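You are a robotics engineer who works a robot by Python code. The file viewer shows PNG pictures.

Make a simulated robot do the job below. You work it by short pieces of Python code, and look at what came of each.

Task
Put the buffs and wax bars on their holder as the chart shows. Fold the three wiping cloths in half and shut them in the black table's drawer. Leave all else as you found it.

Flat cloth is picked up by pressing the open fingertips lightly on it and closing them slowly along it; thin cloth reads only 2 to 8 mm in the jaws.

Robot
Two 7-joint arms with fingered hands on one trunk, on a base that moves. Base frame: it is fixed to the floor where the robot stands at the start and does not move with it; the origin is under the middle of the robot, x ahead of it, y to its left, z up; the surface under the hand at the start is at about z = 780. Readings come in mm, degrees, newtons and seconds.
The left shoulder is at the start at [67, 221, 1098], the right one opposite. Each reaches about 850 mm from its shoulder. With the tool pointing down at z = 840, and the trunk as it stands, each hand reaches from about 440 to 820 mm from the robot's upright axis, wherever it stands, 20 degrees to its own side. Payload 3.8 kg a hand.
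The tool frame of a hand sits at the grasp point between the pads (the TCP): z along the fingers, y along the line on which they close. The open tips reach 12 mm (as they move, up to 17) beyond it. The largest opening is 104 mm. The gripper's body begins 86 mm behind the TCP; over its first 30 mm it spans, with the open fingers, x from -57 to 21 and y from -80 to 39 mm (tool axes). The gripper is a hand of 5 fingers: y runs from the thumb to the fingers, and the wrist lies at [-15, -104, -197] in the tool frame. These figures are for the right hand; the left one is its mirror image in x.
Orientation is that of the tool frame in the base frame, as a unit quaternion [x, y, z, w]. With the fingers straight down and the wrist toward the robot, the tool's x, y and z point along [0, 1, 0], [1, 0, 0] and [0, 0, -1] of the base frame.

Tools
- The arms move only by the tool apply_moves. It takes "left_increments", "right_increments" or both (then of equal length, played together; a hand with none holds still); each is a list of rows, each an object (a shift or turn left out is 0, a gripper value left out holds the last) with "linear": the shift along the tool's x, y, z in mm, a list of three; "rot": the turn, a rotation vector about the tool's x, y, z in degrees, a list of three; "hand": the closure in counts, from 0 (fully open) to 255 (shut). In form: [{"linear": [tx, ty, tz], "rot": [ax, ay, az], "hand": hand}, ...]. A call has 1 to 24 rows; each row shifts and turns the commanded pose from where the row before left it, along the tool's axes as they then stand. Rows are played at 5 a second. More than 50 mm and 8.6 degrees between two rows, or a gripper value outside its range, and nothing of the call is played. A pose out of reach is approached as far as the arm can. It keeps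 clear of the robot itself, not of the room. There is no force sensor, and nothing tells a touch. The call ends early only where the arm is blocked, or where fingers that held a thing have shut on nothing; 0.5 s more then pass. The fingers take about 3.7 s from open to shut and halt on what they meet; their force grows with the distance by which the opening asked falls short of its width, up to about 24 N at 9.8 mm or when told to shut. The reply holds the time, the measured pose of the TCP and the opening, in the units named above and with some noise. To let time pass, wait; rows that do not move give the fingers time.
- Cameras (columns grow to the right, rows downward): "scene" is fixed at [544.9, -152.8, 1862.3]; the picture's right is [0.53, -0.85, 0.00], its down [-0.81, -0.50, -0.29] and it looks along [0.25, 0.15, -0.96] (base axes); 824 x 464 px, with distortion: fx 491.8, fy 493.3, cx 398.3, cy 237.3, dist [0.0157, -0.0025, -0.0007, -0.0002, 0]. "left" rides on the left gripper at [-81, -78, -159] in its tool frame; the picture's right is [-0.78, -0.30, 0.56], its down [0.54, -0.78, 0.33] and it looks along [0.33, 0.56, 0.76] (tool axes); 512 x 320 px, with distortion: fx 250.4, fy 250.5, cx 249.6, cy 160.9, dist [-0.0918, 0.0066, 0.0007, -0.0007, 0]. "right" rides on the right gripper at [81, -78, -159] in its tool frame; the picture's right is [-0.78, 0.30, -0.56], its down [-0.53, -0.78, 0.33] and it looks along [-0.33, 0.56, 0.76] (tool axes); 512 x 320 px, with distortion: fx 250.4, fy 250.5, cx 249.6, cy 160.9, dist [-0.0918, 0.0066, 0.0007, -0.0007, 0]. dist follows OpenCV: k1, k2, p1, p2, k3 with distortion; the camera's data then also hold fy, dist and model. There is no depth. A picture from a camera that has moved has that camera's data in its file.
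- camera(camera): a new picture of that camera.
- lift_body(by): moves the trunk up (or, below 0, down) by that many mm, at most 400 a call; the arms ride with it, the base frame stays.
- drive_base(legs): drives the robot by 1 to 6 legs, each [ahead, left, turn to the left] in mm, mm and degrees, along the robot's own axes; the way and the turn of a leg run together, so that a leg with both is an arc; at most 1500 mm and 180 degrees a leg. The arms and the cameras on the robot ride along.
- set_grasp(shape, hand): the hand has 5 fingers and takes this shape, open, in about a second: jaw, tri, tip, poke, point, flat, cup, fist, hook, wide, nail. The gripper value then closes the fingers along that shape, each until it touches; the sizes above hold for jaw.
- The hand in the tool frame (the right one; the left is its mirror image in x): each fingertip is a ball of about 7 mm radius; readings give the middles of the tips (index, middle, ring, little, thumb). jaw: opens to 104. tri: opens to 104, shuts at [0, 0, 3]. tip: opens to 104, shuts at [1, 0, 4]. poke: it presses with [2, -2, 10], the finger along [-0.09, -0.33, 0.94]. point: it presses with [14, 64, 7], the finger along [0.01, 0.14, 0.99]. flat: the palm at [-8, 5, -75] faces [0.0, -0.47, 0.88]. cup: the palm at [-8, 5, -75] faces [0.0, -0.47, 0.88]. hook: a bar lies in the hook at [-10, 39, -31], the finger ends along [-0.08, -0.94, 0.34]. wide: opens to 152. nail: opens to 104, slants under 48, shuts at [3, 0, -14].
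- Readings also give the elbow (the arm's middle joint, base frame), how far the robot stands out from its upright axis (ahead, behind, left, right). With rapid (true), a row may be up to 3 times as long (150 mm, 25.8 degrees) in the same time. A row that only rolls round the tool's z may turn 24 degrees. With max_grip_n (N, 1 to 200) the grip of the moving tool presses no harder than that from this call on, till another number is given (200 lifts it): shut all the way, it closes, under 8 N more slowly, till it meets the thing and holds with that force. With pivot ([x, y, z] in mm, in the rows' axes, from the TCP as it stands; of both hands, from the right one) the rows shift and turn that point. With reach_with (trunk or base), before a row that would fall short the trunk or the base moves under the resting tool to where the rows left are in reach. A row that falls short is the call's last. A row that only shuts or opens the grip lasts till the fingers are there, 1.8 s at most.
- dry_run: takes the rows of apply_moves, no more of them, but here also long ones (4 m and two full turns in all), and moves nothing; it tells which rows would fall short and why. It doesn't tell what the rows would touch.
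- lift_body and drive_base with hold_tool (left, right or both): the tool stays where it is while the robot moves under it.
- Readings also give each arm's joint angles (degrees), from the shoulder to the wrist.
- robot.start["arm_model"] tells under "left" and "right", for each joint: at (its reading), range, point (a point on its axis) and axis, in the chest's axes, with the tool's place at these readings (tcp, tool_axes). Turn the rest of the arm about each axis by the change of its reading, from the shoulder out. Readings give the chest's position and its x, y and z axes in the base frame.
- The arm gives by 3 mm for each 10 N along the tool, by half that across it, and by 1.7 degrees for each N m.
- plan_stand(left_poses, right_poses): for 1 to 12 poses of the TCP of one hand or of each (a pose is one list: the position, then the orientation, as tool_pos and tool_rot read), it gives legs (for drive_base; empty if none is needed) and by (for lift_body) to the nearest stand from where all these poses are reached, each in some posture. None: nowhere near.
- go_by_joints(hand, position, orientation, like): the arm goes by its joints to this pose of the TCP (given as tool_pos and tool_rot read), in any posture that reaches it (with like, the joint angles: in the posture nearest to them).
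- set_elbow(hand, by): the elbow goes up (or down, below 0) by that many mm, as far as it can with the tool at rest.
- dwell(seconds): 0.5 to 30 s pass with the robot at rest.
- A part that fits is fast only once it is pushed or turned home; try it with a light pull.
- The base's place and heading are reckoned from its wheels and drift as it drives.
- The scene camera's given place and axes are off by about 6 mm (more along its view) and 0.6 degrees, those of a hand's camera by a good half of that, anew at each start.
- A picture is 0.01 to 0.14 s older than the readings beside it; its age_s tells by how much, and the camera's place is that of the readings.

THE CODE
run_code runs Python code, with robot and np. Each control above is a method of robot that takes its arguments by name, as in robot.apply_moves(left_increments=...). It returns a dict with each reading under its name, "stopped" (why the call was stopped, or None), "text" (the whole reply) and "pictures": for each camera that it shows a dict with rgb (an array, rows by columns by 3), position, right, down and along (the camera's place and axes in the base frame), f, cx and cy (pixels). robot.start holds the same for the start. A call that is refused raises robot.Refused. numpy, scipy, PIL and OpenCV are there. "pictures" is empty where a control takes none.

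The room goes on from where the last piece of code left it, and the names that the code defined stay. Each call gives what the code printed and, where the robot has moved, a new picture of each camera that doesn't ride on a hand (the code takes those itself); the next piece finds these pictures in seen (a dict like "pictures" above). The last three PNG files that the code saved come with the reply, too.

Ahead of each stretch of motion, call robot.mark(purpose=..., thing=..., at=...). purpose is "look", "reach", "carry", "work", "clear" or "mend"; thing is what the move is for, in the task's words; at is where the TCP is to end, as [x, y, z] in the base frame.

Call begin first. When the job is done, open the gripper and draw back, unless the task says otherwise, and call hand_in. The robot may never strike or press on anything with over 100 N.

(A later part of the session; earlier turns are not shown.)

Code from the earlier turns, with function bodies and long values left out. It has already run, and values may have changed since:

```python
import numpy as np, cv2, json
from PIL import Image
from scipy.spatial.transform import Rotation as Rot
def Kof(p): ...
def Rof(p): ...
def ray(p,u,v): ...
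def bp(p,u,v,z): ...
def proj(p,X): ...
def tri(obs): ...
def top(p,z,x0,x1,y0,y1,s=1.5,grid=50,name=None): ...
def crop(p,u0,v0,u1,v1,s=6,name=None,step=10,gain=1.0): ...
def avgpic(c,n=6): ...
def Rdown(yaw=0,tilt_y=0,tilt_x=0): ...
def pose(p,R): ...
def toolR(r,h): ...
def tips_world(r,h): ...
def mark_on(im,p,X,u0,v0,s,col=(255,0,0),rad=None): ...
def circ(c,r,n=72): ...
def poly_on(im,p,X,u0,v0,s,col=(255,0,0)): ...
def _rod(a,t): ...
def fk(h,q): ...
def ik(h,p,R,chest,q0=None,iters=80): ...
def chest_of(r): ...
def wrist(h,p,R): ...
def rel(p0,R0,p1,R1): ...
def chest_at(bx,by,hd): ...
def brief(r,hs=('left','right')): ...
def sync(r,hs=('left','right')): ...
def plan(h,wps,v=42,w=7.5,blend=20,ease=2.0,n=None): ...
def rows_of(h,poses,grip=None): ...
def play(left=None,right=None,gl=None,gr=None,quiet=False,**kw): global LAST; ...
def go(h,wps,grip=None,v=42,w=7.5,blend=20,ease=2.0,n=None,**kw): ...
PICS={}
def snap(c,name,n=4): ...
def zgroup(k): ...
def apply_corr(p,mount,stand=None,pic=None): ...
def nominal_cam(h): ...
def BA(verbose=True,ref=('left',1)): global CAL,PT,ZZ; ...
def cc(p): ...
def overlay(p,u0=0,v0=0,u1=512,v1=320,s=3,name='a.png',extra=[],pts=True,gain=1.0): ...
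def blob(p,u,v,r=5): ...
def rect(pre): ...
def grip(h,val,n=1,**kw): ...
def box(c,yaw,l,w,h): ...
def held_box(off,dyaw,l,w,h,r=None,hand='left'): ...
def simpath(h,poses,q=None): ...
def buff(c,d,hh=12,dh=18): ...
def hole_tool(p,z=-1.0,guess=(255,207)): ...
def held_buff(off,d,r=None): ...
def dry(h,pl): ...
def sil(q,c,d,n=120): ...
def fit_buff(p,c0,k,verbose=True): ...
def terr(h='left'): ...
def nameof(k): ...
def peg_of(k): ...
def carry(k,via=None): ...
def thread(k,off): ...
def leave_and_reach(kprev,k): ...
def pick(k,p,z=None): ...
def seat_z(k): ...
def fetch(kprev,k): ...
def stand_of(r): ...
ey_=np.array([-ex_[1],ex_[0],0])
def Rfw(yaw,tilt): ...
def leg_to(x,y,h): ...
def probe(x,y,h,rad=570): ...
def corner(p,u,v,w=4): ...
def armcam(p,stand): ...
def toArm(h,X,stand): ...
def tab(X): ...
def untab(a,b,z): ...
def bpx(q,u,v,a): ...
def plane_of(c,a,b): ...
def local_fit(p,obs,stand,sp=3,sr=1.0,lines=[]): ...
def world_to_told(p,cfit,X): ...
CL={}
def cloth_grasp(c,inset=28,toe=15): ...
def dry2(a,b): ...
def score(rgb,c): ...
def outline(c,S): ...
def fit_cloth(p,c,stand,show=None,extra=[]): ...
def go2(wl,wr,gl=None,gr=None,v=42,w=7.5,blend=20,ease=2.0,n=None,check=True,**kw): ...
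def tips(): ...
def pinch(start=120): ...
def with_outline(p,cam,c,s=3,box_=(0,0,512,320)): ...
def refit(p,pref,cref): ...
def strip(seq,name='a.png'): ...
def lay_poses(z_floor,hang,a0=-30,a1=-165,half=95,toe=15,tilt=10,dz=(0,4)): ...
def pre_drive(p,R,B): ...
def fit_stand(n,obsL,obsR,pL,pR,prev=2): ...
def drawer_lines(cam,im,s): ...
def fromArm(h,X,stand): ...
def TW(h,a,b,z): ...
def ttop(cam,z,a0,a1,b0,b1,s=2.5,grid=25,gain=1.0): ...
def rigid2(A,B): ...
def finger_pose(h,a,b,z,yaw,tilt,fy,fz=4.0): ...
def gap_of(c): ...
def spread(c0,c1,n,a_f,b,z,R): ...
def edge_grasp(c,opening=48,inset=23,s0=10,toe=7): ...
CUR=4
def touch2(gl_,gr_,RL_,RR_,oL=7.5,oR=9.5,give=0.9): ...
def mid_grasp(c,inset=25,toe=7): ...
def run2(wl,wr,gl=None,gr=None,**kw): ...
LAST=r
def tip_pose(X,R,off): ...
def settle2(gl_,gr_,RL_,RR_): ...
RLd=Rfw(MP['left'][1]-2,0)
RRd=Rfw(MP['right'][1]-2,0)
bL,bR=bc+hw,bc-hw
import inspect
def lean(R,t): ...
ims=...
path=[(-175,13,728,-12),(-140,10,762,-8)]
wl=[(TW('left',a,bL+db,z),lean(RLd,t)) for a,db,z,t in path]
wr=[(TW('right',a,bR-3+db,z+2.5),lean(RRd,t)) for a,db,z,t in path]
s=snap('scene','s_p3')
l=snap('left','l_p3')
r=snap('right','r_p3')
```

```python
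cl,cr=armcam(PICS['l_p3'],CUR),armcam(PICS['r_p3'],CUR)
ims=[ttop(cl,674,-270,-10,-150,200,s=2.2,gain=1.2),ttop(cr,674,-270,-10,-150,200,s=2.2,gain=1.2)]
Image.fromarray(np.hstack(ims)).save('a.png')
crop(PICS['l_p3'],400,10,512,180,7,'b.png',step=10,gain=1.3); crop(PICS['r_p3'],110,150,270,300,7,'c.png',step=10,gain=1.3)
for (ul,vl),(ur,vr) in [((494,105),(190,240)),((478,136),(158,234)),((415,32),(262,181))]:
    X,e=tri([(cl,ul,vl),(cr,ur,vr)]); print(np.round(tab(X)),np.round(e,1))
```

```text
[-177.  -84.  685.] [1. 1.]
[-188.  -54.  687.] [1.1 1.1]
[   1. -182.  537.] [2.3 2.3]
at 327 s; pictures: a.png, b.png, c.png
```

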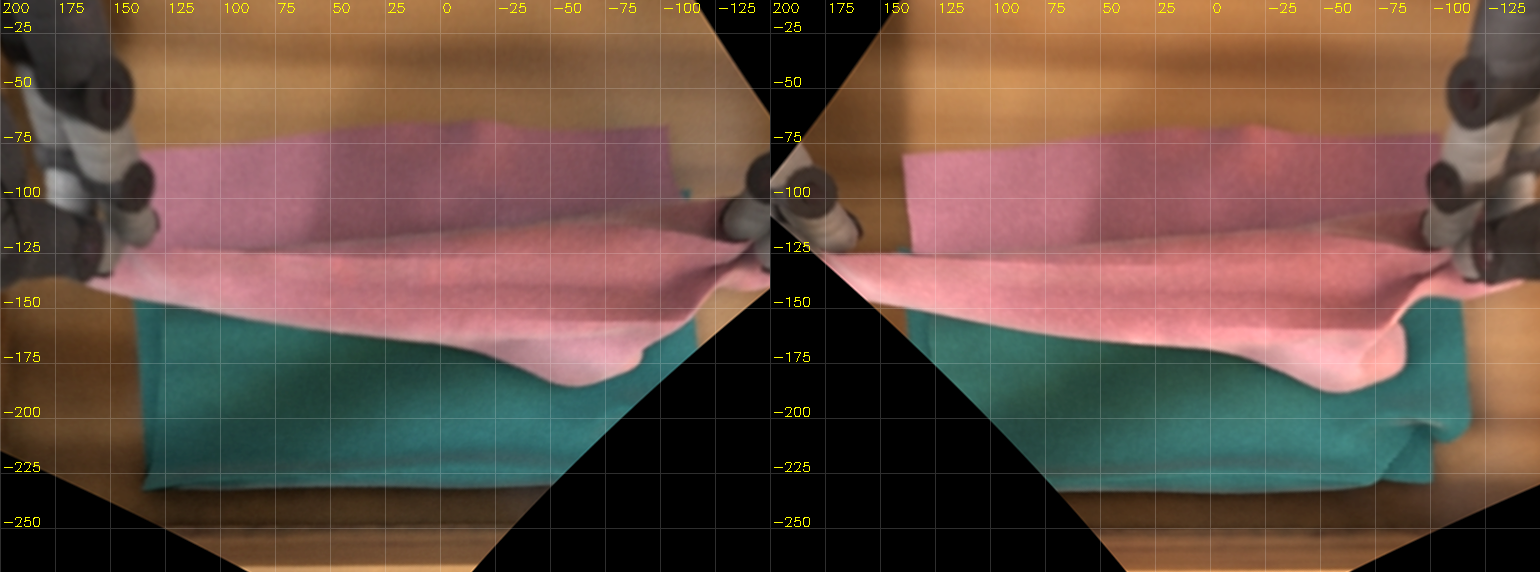

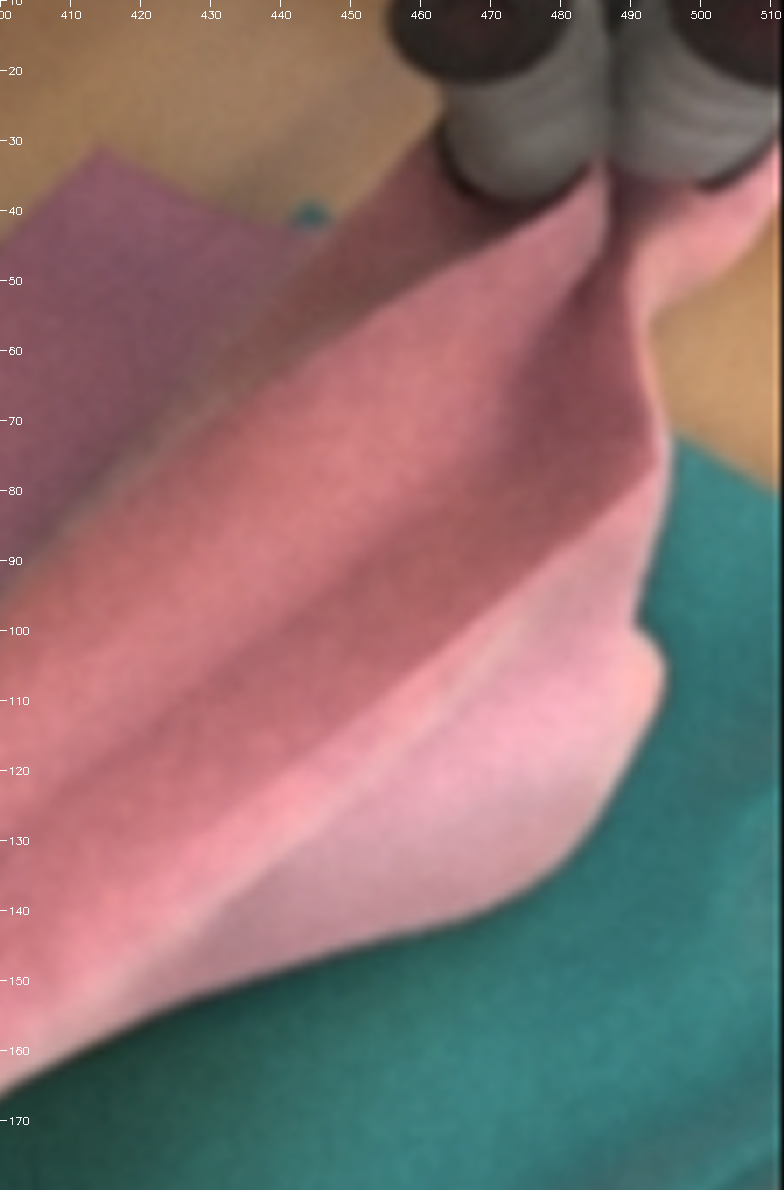

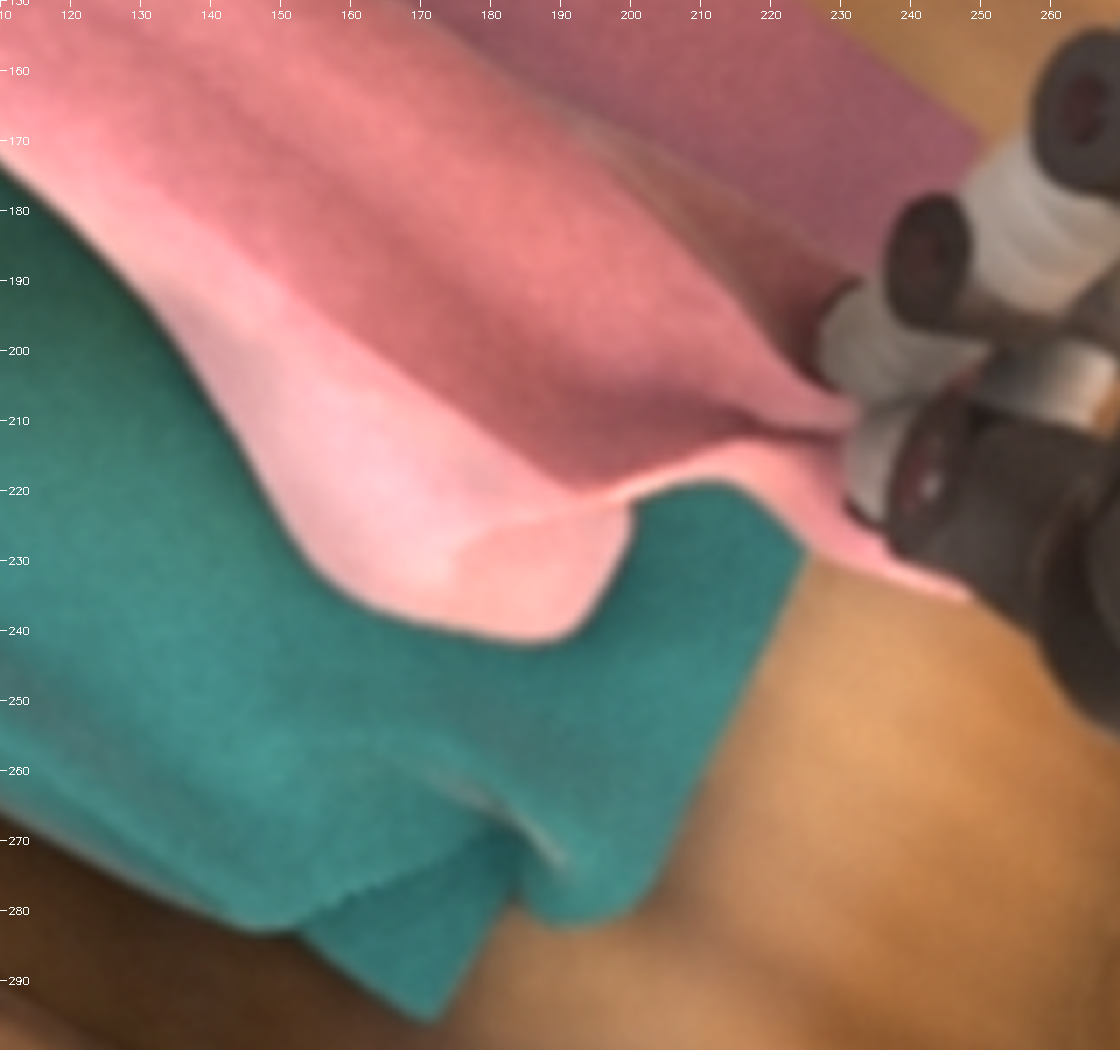

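```python
robot.mark(purpose='mend',thing='pink wiping cloth',at=[float(v) for v in TW('left',30,110,800)])
path=[(-105,5,830,-3),(-50,-5,912,4),(20,-15,936,10),(235,-35,934,20),(245,-35,880,20),(228,-32,835,19),(185,-24,806,17),(120,-12,800,14),(30,2,800,10)]
wl=[(TW('left',a,bL+db,z),lean(RLd,t)) for a,db,z,t in path]
wr=[(TW('right',a,bR-3+db,z+3.5),lean(RRd,t)) for a,db,z,t in path]
r=run2(wl,wr,gl=255,gr=255,v=30,ease=2,blend=18)
if r:
    s=snap('scene','s_p4'); l=snap('left','l_p4'); r=snap('right','r_p4')
    crop(l,0,0,512,320,3,'a.png',step=40,gain=1.3); crop(r,0,0,512,320,3,'b.png',step=40,gain=1.3)
    Image.fromarray(ttop(cc(s),783,-60,260,-180,220,s=3,gain=1.5)).save('c.png')
```

```text
t=333.7 stopped=None
 left pos [421.1 222.5 799.2] err [ 0.  -1.1  0.9] rot err [ 0.2 -0.4  0.2] gap 0.0 elbow [87.0, 507.0, 961.1] q [52.8, 28.5, -65.5, 100.8, 11.8, -69.0, 58.0]
 right pos [433.8  20.1 805.8] err [0.1 0.7 0.8] rot err [ 0.2 -0.1 -0. ] gap 0.0 elbow [36.0, -196.0, 904.0] q [23.9, 30.9, -25.6, 109.9, 13.3, -66.5, 29.2]
at 334 s; pictures: scene, a.png, b.png, c.png
```

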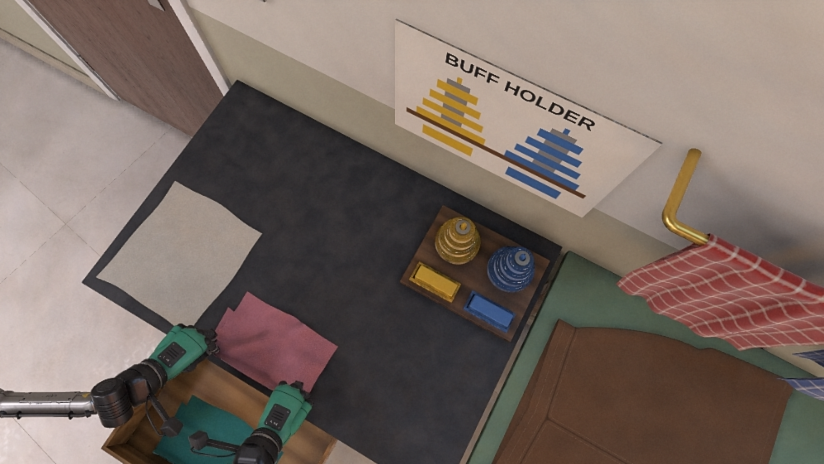

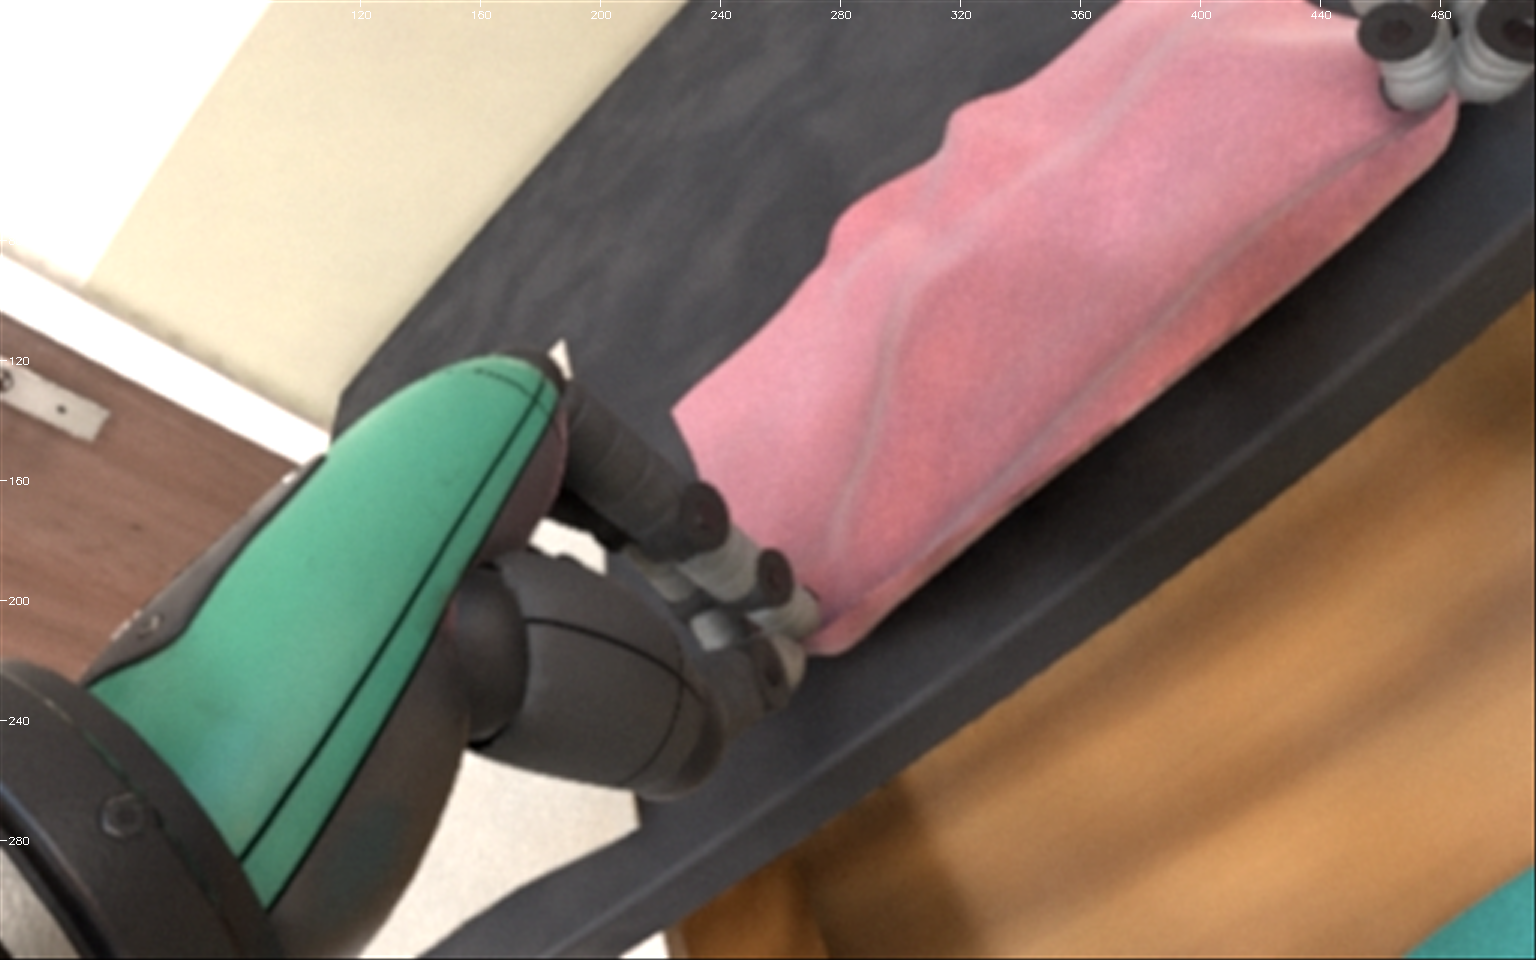

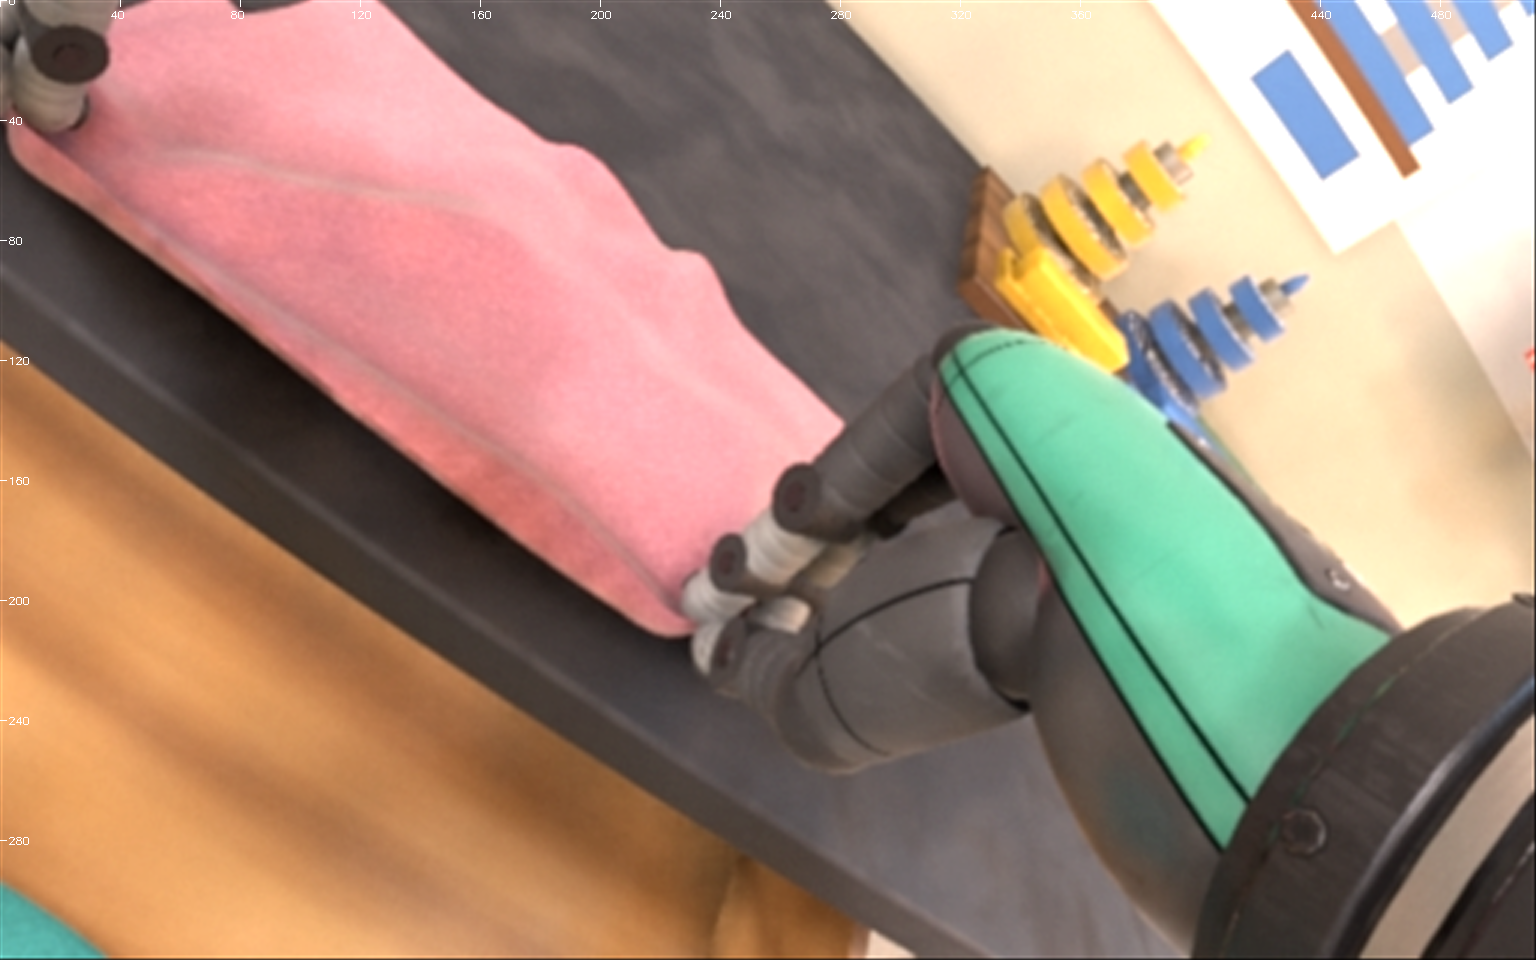

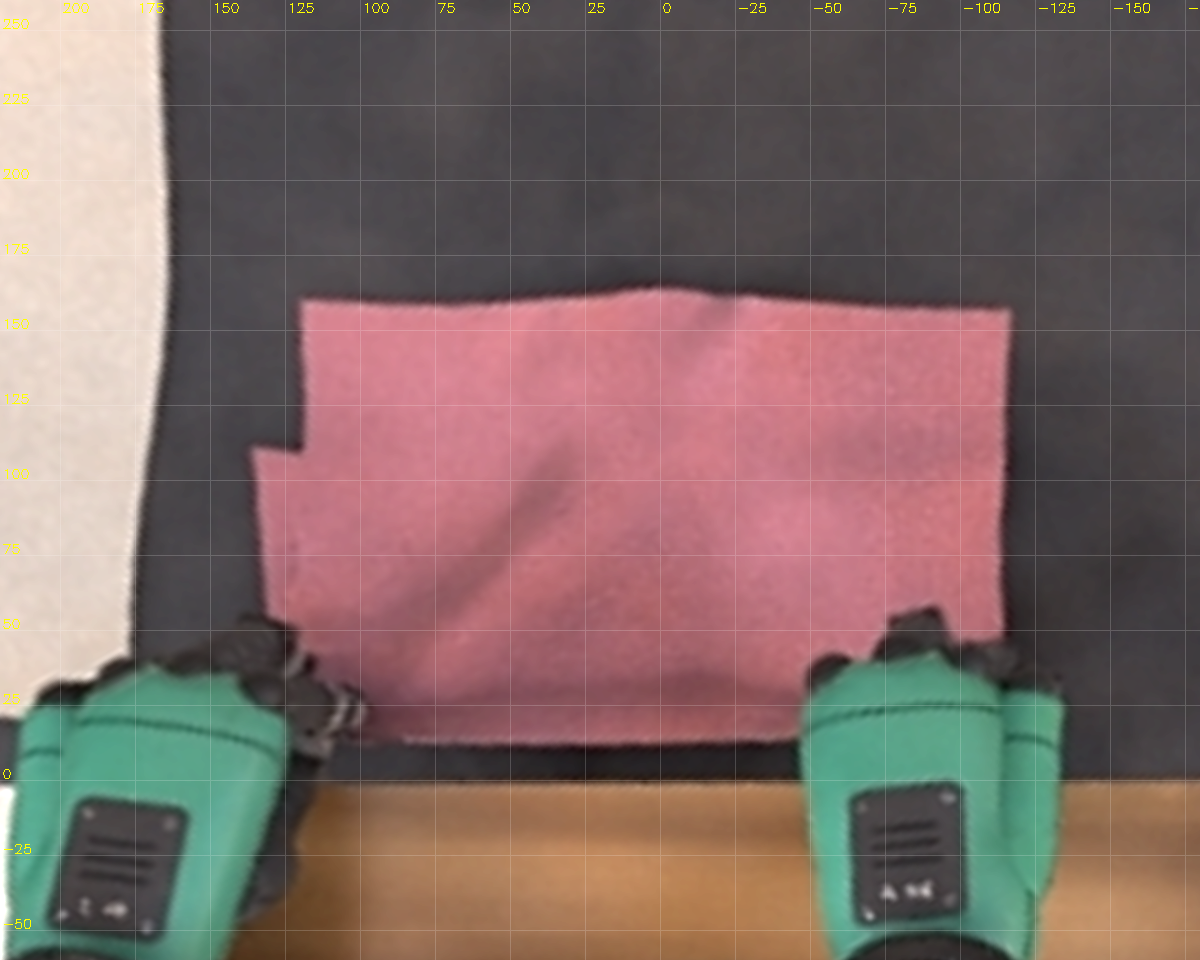

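```python
c0=cc(PICS['s_p0'])
for z in (695,):
    Image.fromarray(ttop(c0,z,-120,60,-160,200,s=3.5,gain=2.2)).save('a.png')
Image.fromarray(ttop(cc(PICS['s_p1']),672,-130,50,-160,200,s=3.5,gain=2.2)).save('b.png')
print({k:np.round(tab(v)) for k,v in CL['p'].items()})
print({k:np.round(tab(v)) for k,v in CL['w'].items()})
print(list(PICS.keys())[-30:])
```

```text
{'FL': array([289., 131., 781.]), 'FR': array([ 295., -121.,  781.]), 'NL': array([ 16., 127., 781.]), 'NR': array([  23., -124.,  781.])}
{'FL': array([295., 419., 781.]), 'FR': array([288., 167., 781.]), 'NL': array([ 22., 430., 781.]), 'NR': array([ 16., 179., 781.])}
['R73', 'L74', 'R74', 'S74', 'L75', 'R75', 'L76', 'R76', 'S76', 'L77', 'R77', 'S77', 'L78', 'R78', 'S78', 's_p0', 'l_p0', 'r_p0', 's_p1', 'l_p1', 'r_p1', 's_p2', 'l_p2', 'r_p2', 's_p3', 'l_p3', 'r_p3', 's_p4', 'l_p4', 'r_p4']
at 334 s; pictures: a.png, b.png
```

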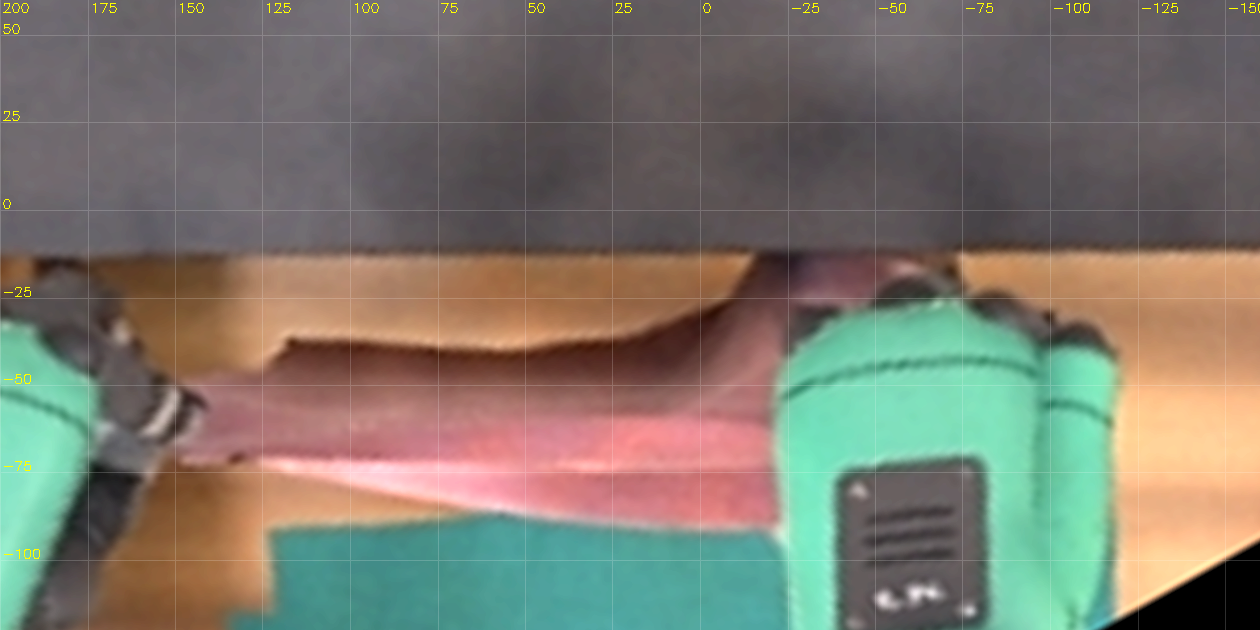

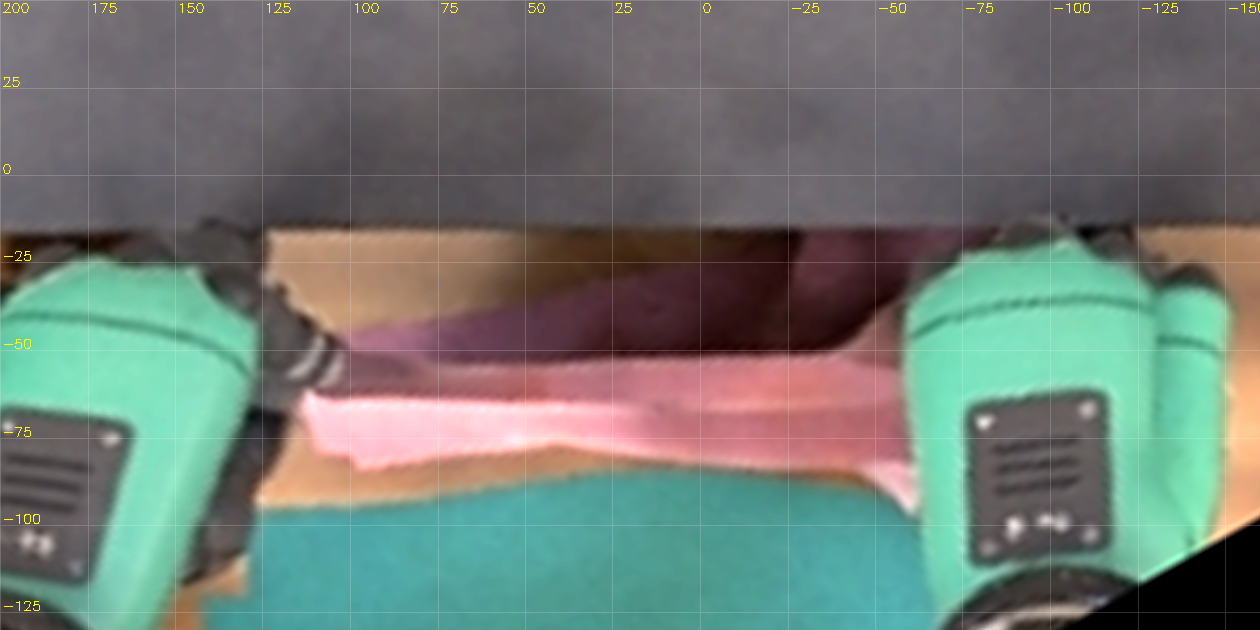

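```python
robot.mark(purpose='mend',thing='pink wiping cloth',at=[float(v) for v in TW('left',-335,115,915)])
path=[(10,4,850,6),(-30,8,905,-2),(-62,14,918,-6)]
wl=[(TW('left',a,bL+db,z),lean(RLd,t)) for a,db,z,t in path]
wr=[(TW('right',a,bR-3+db,z+3),lean(RRd,t)) for a,db,z,t in path]
r=run2(wl,wr,gl=255,gr=255,v=30,ease=2,blend=18)
s=snap('scene','s_p5'); l=snap('left','l_p5'); r=snap('right','r_p5')
crop(l,0,0,512,320,3,'a.png',step=40,gain=1.3); crop(r,0,0,512,320,3,'b.png',step=40,gain=1.3)
Image.fromarray(ttop(cc(s),780,-200,60,-160,200,s=3.2,gain=2.0)).save('c.png')
print(LAST['text'])
```

```text
t=335.7 stopped=None
 left pos [329.2 230.4 916.9] err [ 0.5 -0.6  0.5] rot err [-0.3 -0.1 -0.1] gap 0.0 elbow [105.1, 526.1, 1000.0] q [61.0, 31.9, -55.4, 118.5, 39.4, -97.0, 55.7]
 right pos [341.   27.3 922.7] err [0.1 0.9 0.5] rot err [ 0.3 -0.2 -0.1] gap 0.0 elbow [81.8, -194.0, 929.1] q [35.2, 31.0, -21.6, 126.2, 30.8, -105.4, 32.7]
clock: 335.7
left_tool_pos: [329.2, 230.4, 916.9]
left_tool_rot: [0.734, 0.677, -0.041, -0.031]
left_finger_gap: 0.0
left_shape: tri
left_fingertips: [[-9.3, 0.2, 2.5], [7.9, -1.2, 3.3], [25.6, -4.0, -65.0], [37.0, -4.4, -70.5], [-0.7, -8.6, 2.4]]
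left_joint angles: [61.0, 31.9, -55.4, 118.5, 39.4, -97.0, 55.7]
left_elbow: [105.1, 526.1, 1000.0]
right_tool_pos: [341.0, 27.3, 922.7]
right_tool_rot: [0.646, 0.761, -0.033, -0.038]
right_finger_gap: 0.0
right_shape: tri
right_fingertips: [[8.9, -1.8, 3.2], [-9.2, -2.4, 2.7], [-24.5, -4.4, -65.3], [-37.6, -5.1, -70.3], [0.9, -10.5, 2.2]]
right_joint angles: [35.2, 31.0, -21.6, 126.2, 30.8, -105.4, 32.7]
right_elbow: [81.8, -194.0, 929.1]
left joints allow a turn about the tool's z of: [210.0, -120.0]
right joints allow a turn about the tool's z of: [20.0, -210.0]
trunk travel left (down, up): [-223.0, 233.0]
robot x, y, heading: [-138.9, 149.3, 4.3]
stands out: [520.0, 370.0, 420.0, 440.0]
chest position: [-124.2, 153.5, 1150.0]
chest axes: [[0.9869, 0.0738, -0.1438], [-0.0746, 0.9972, -0.0001], [0.1434, 0.0108, 0.9896]]
at 336 s; pictures: scene, a.png, b.png, c.png
```

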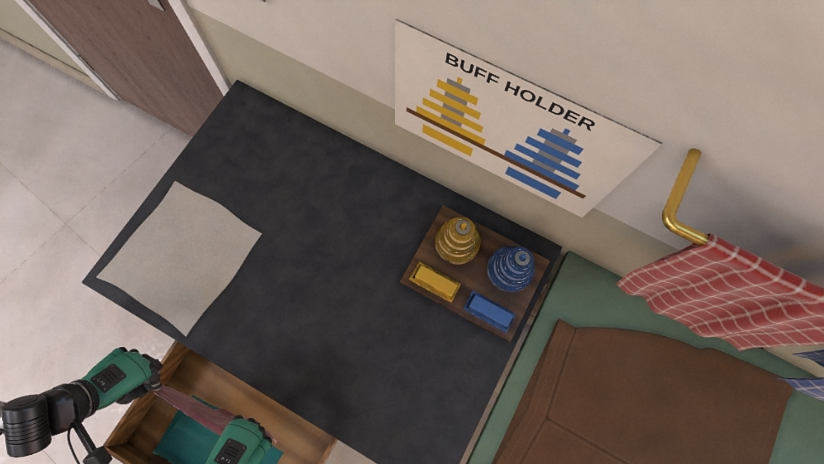

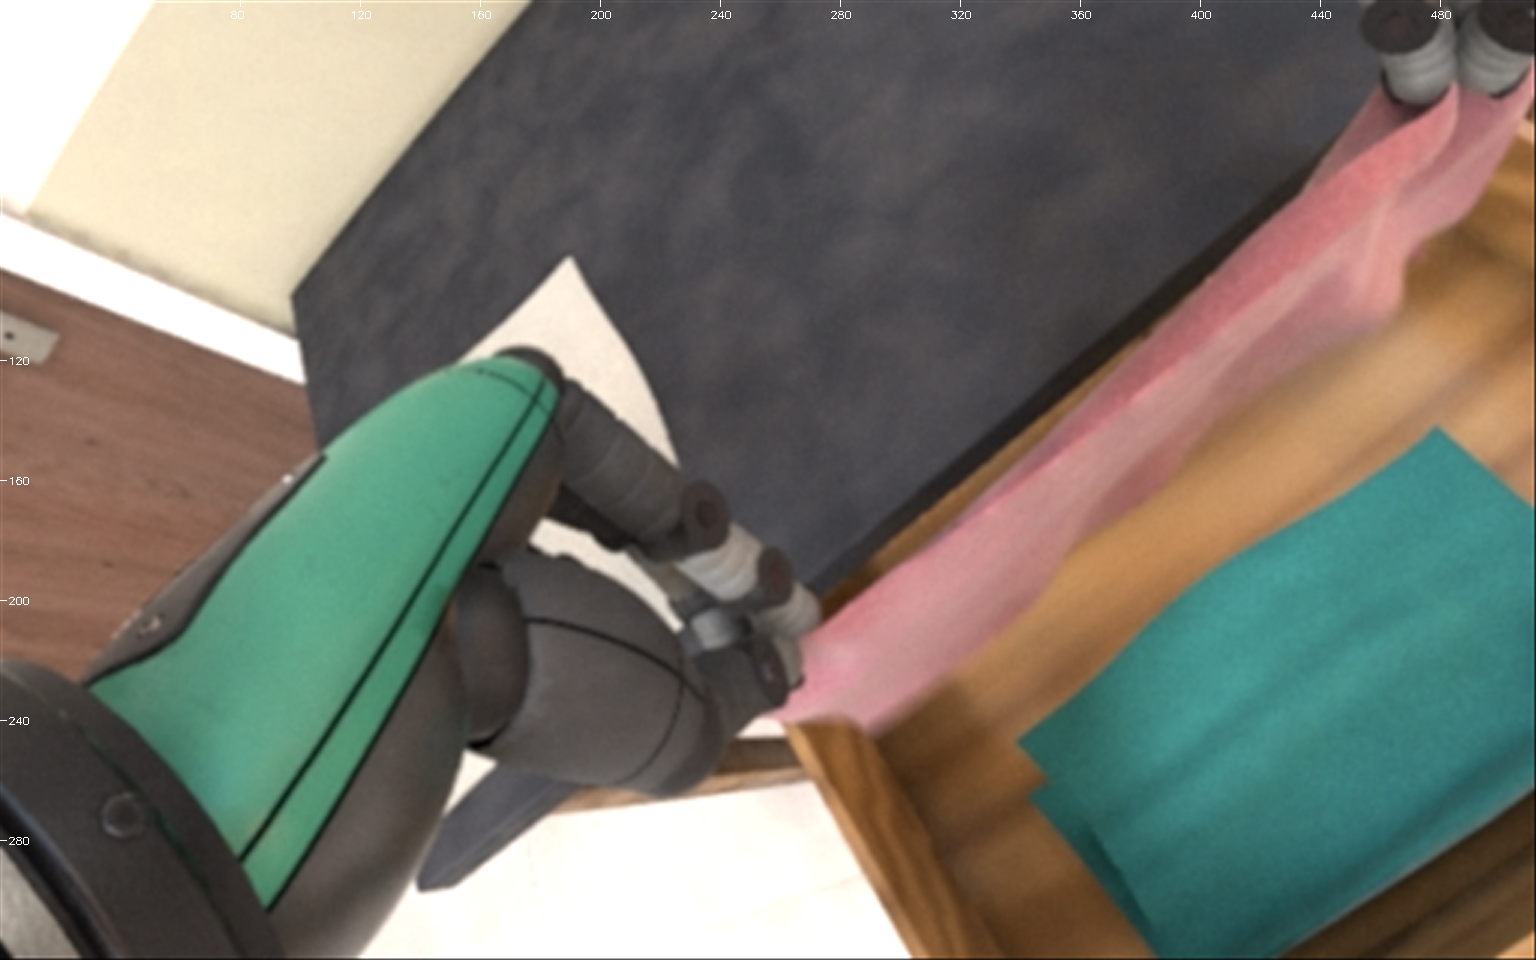

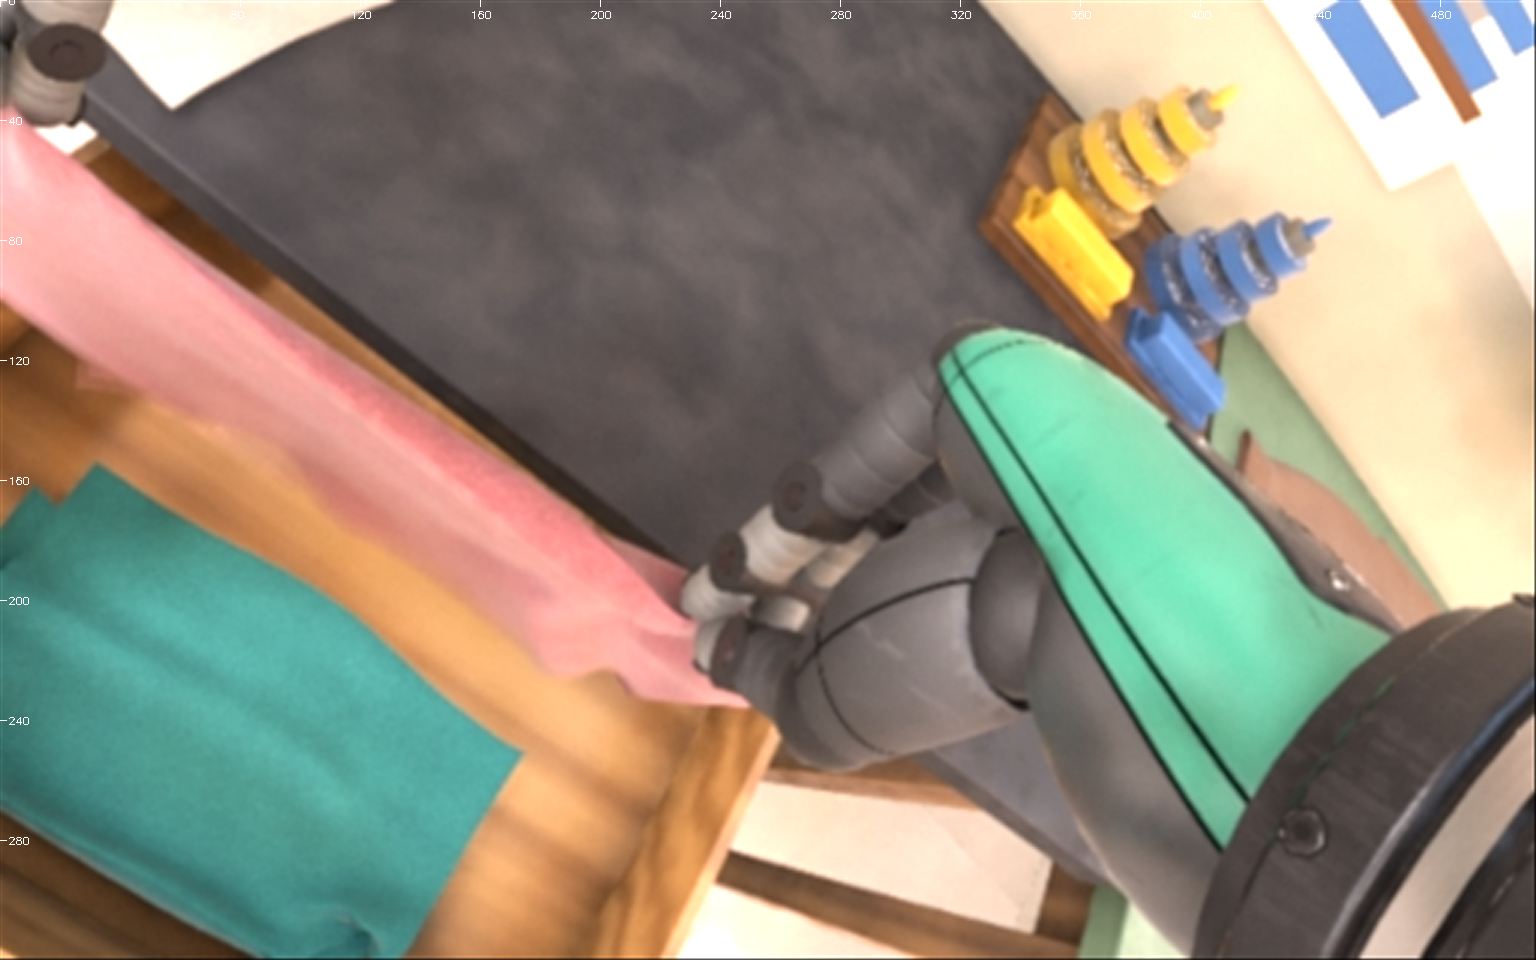

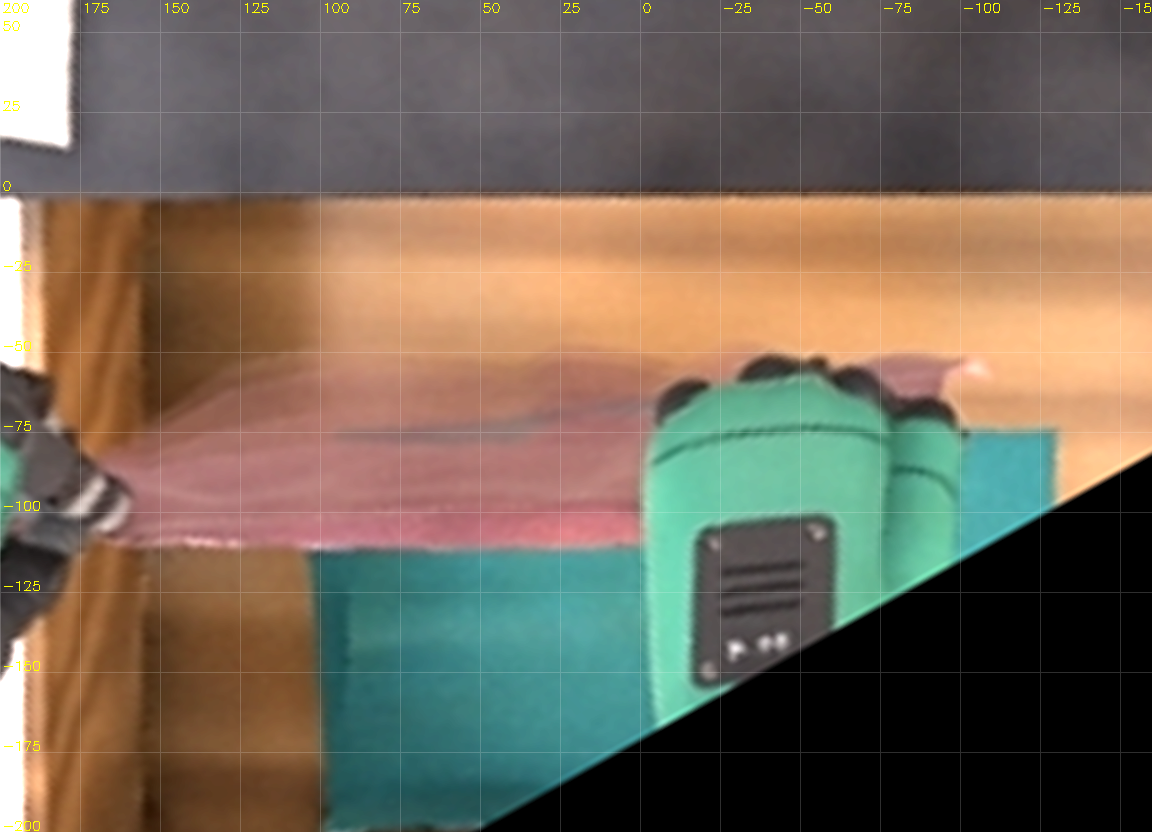

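```python
s=snap('scene','s_p6'); l=snap('left','l_p6'); r=snap('right','r_p6')
crop(l,0,0,512,320,3,'a.png',step=40,gain=1.3); crop(r,0,0,512,320,3,'b.png',step=40,gain=1.3)
Image.fromarray(ttop(cc(s),780,-200,60,-160,200,s=3.2,gain=2.0)).save('c.png')
```

```text
at 338 s; pictures: a.png, b.png, c.png
```

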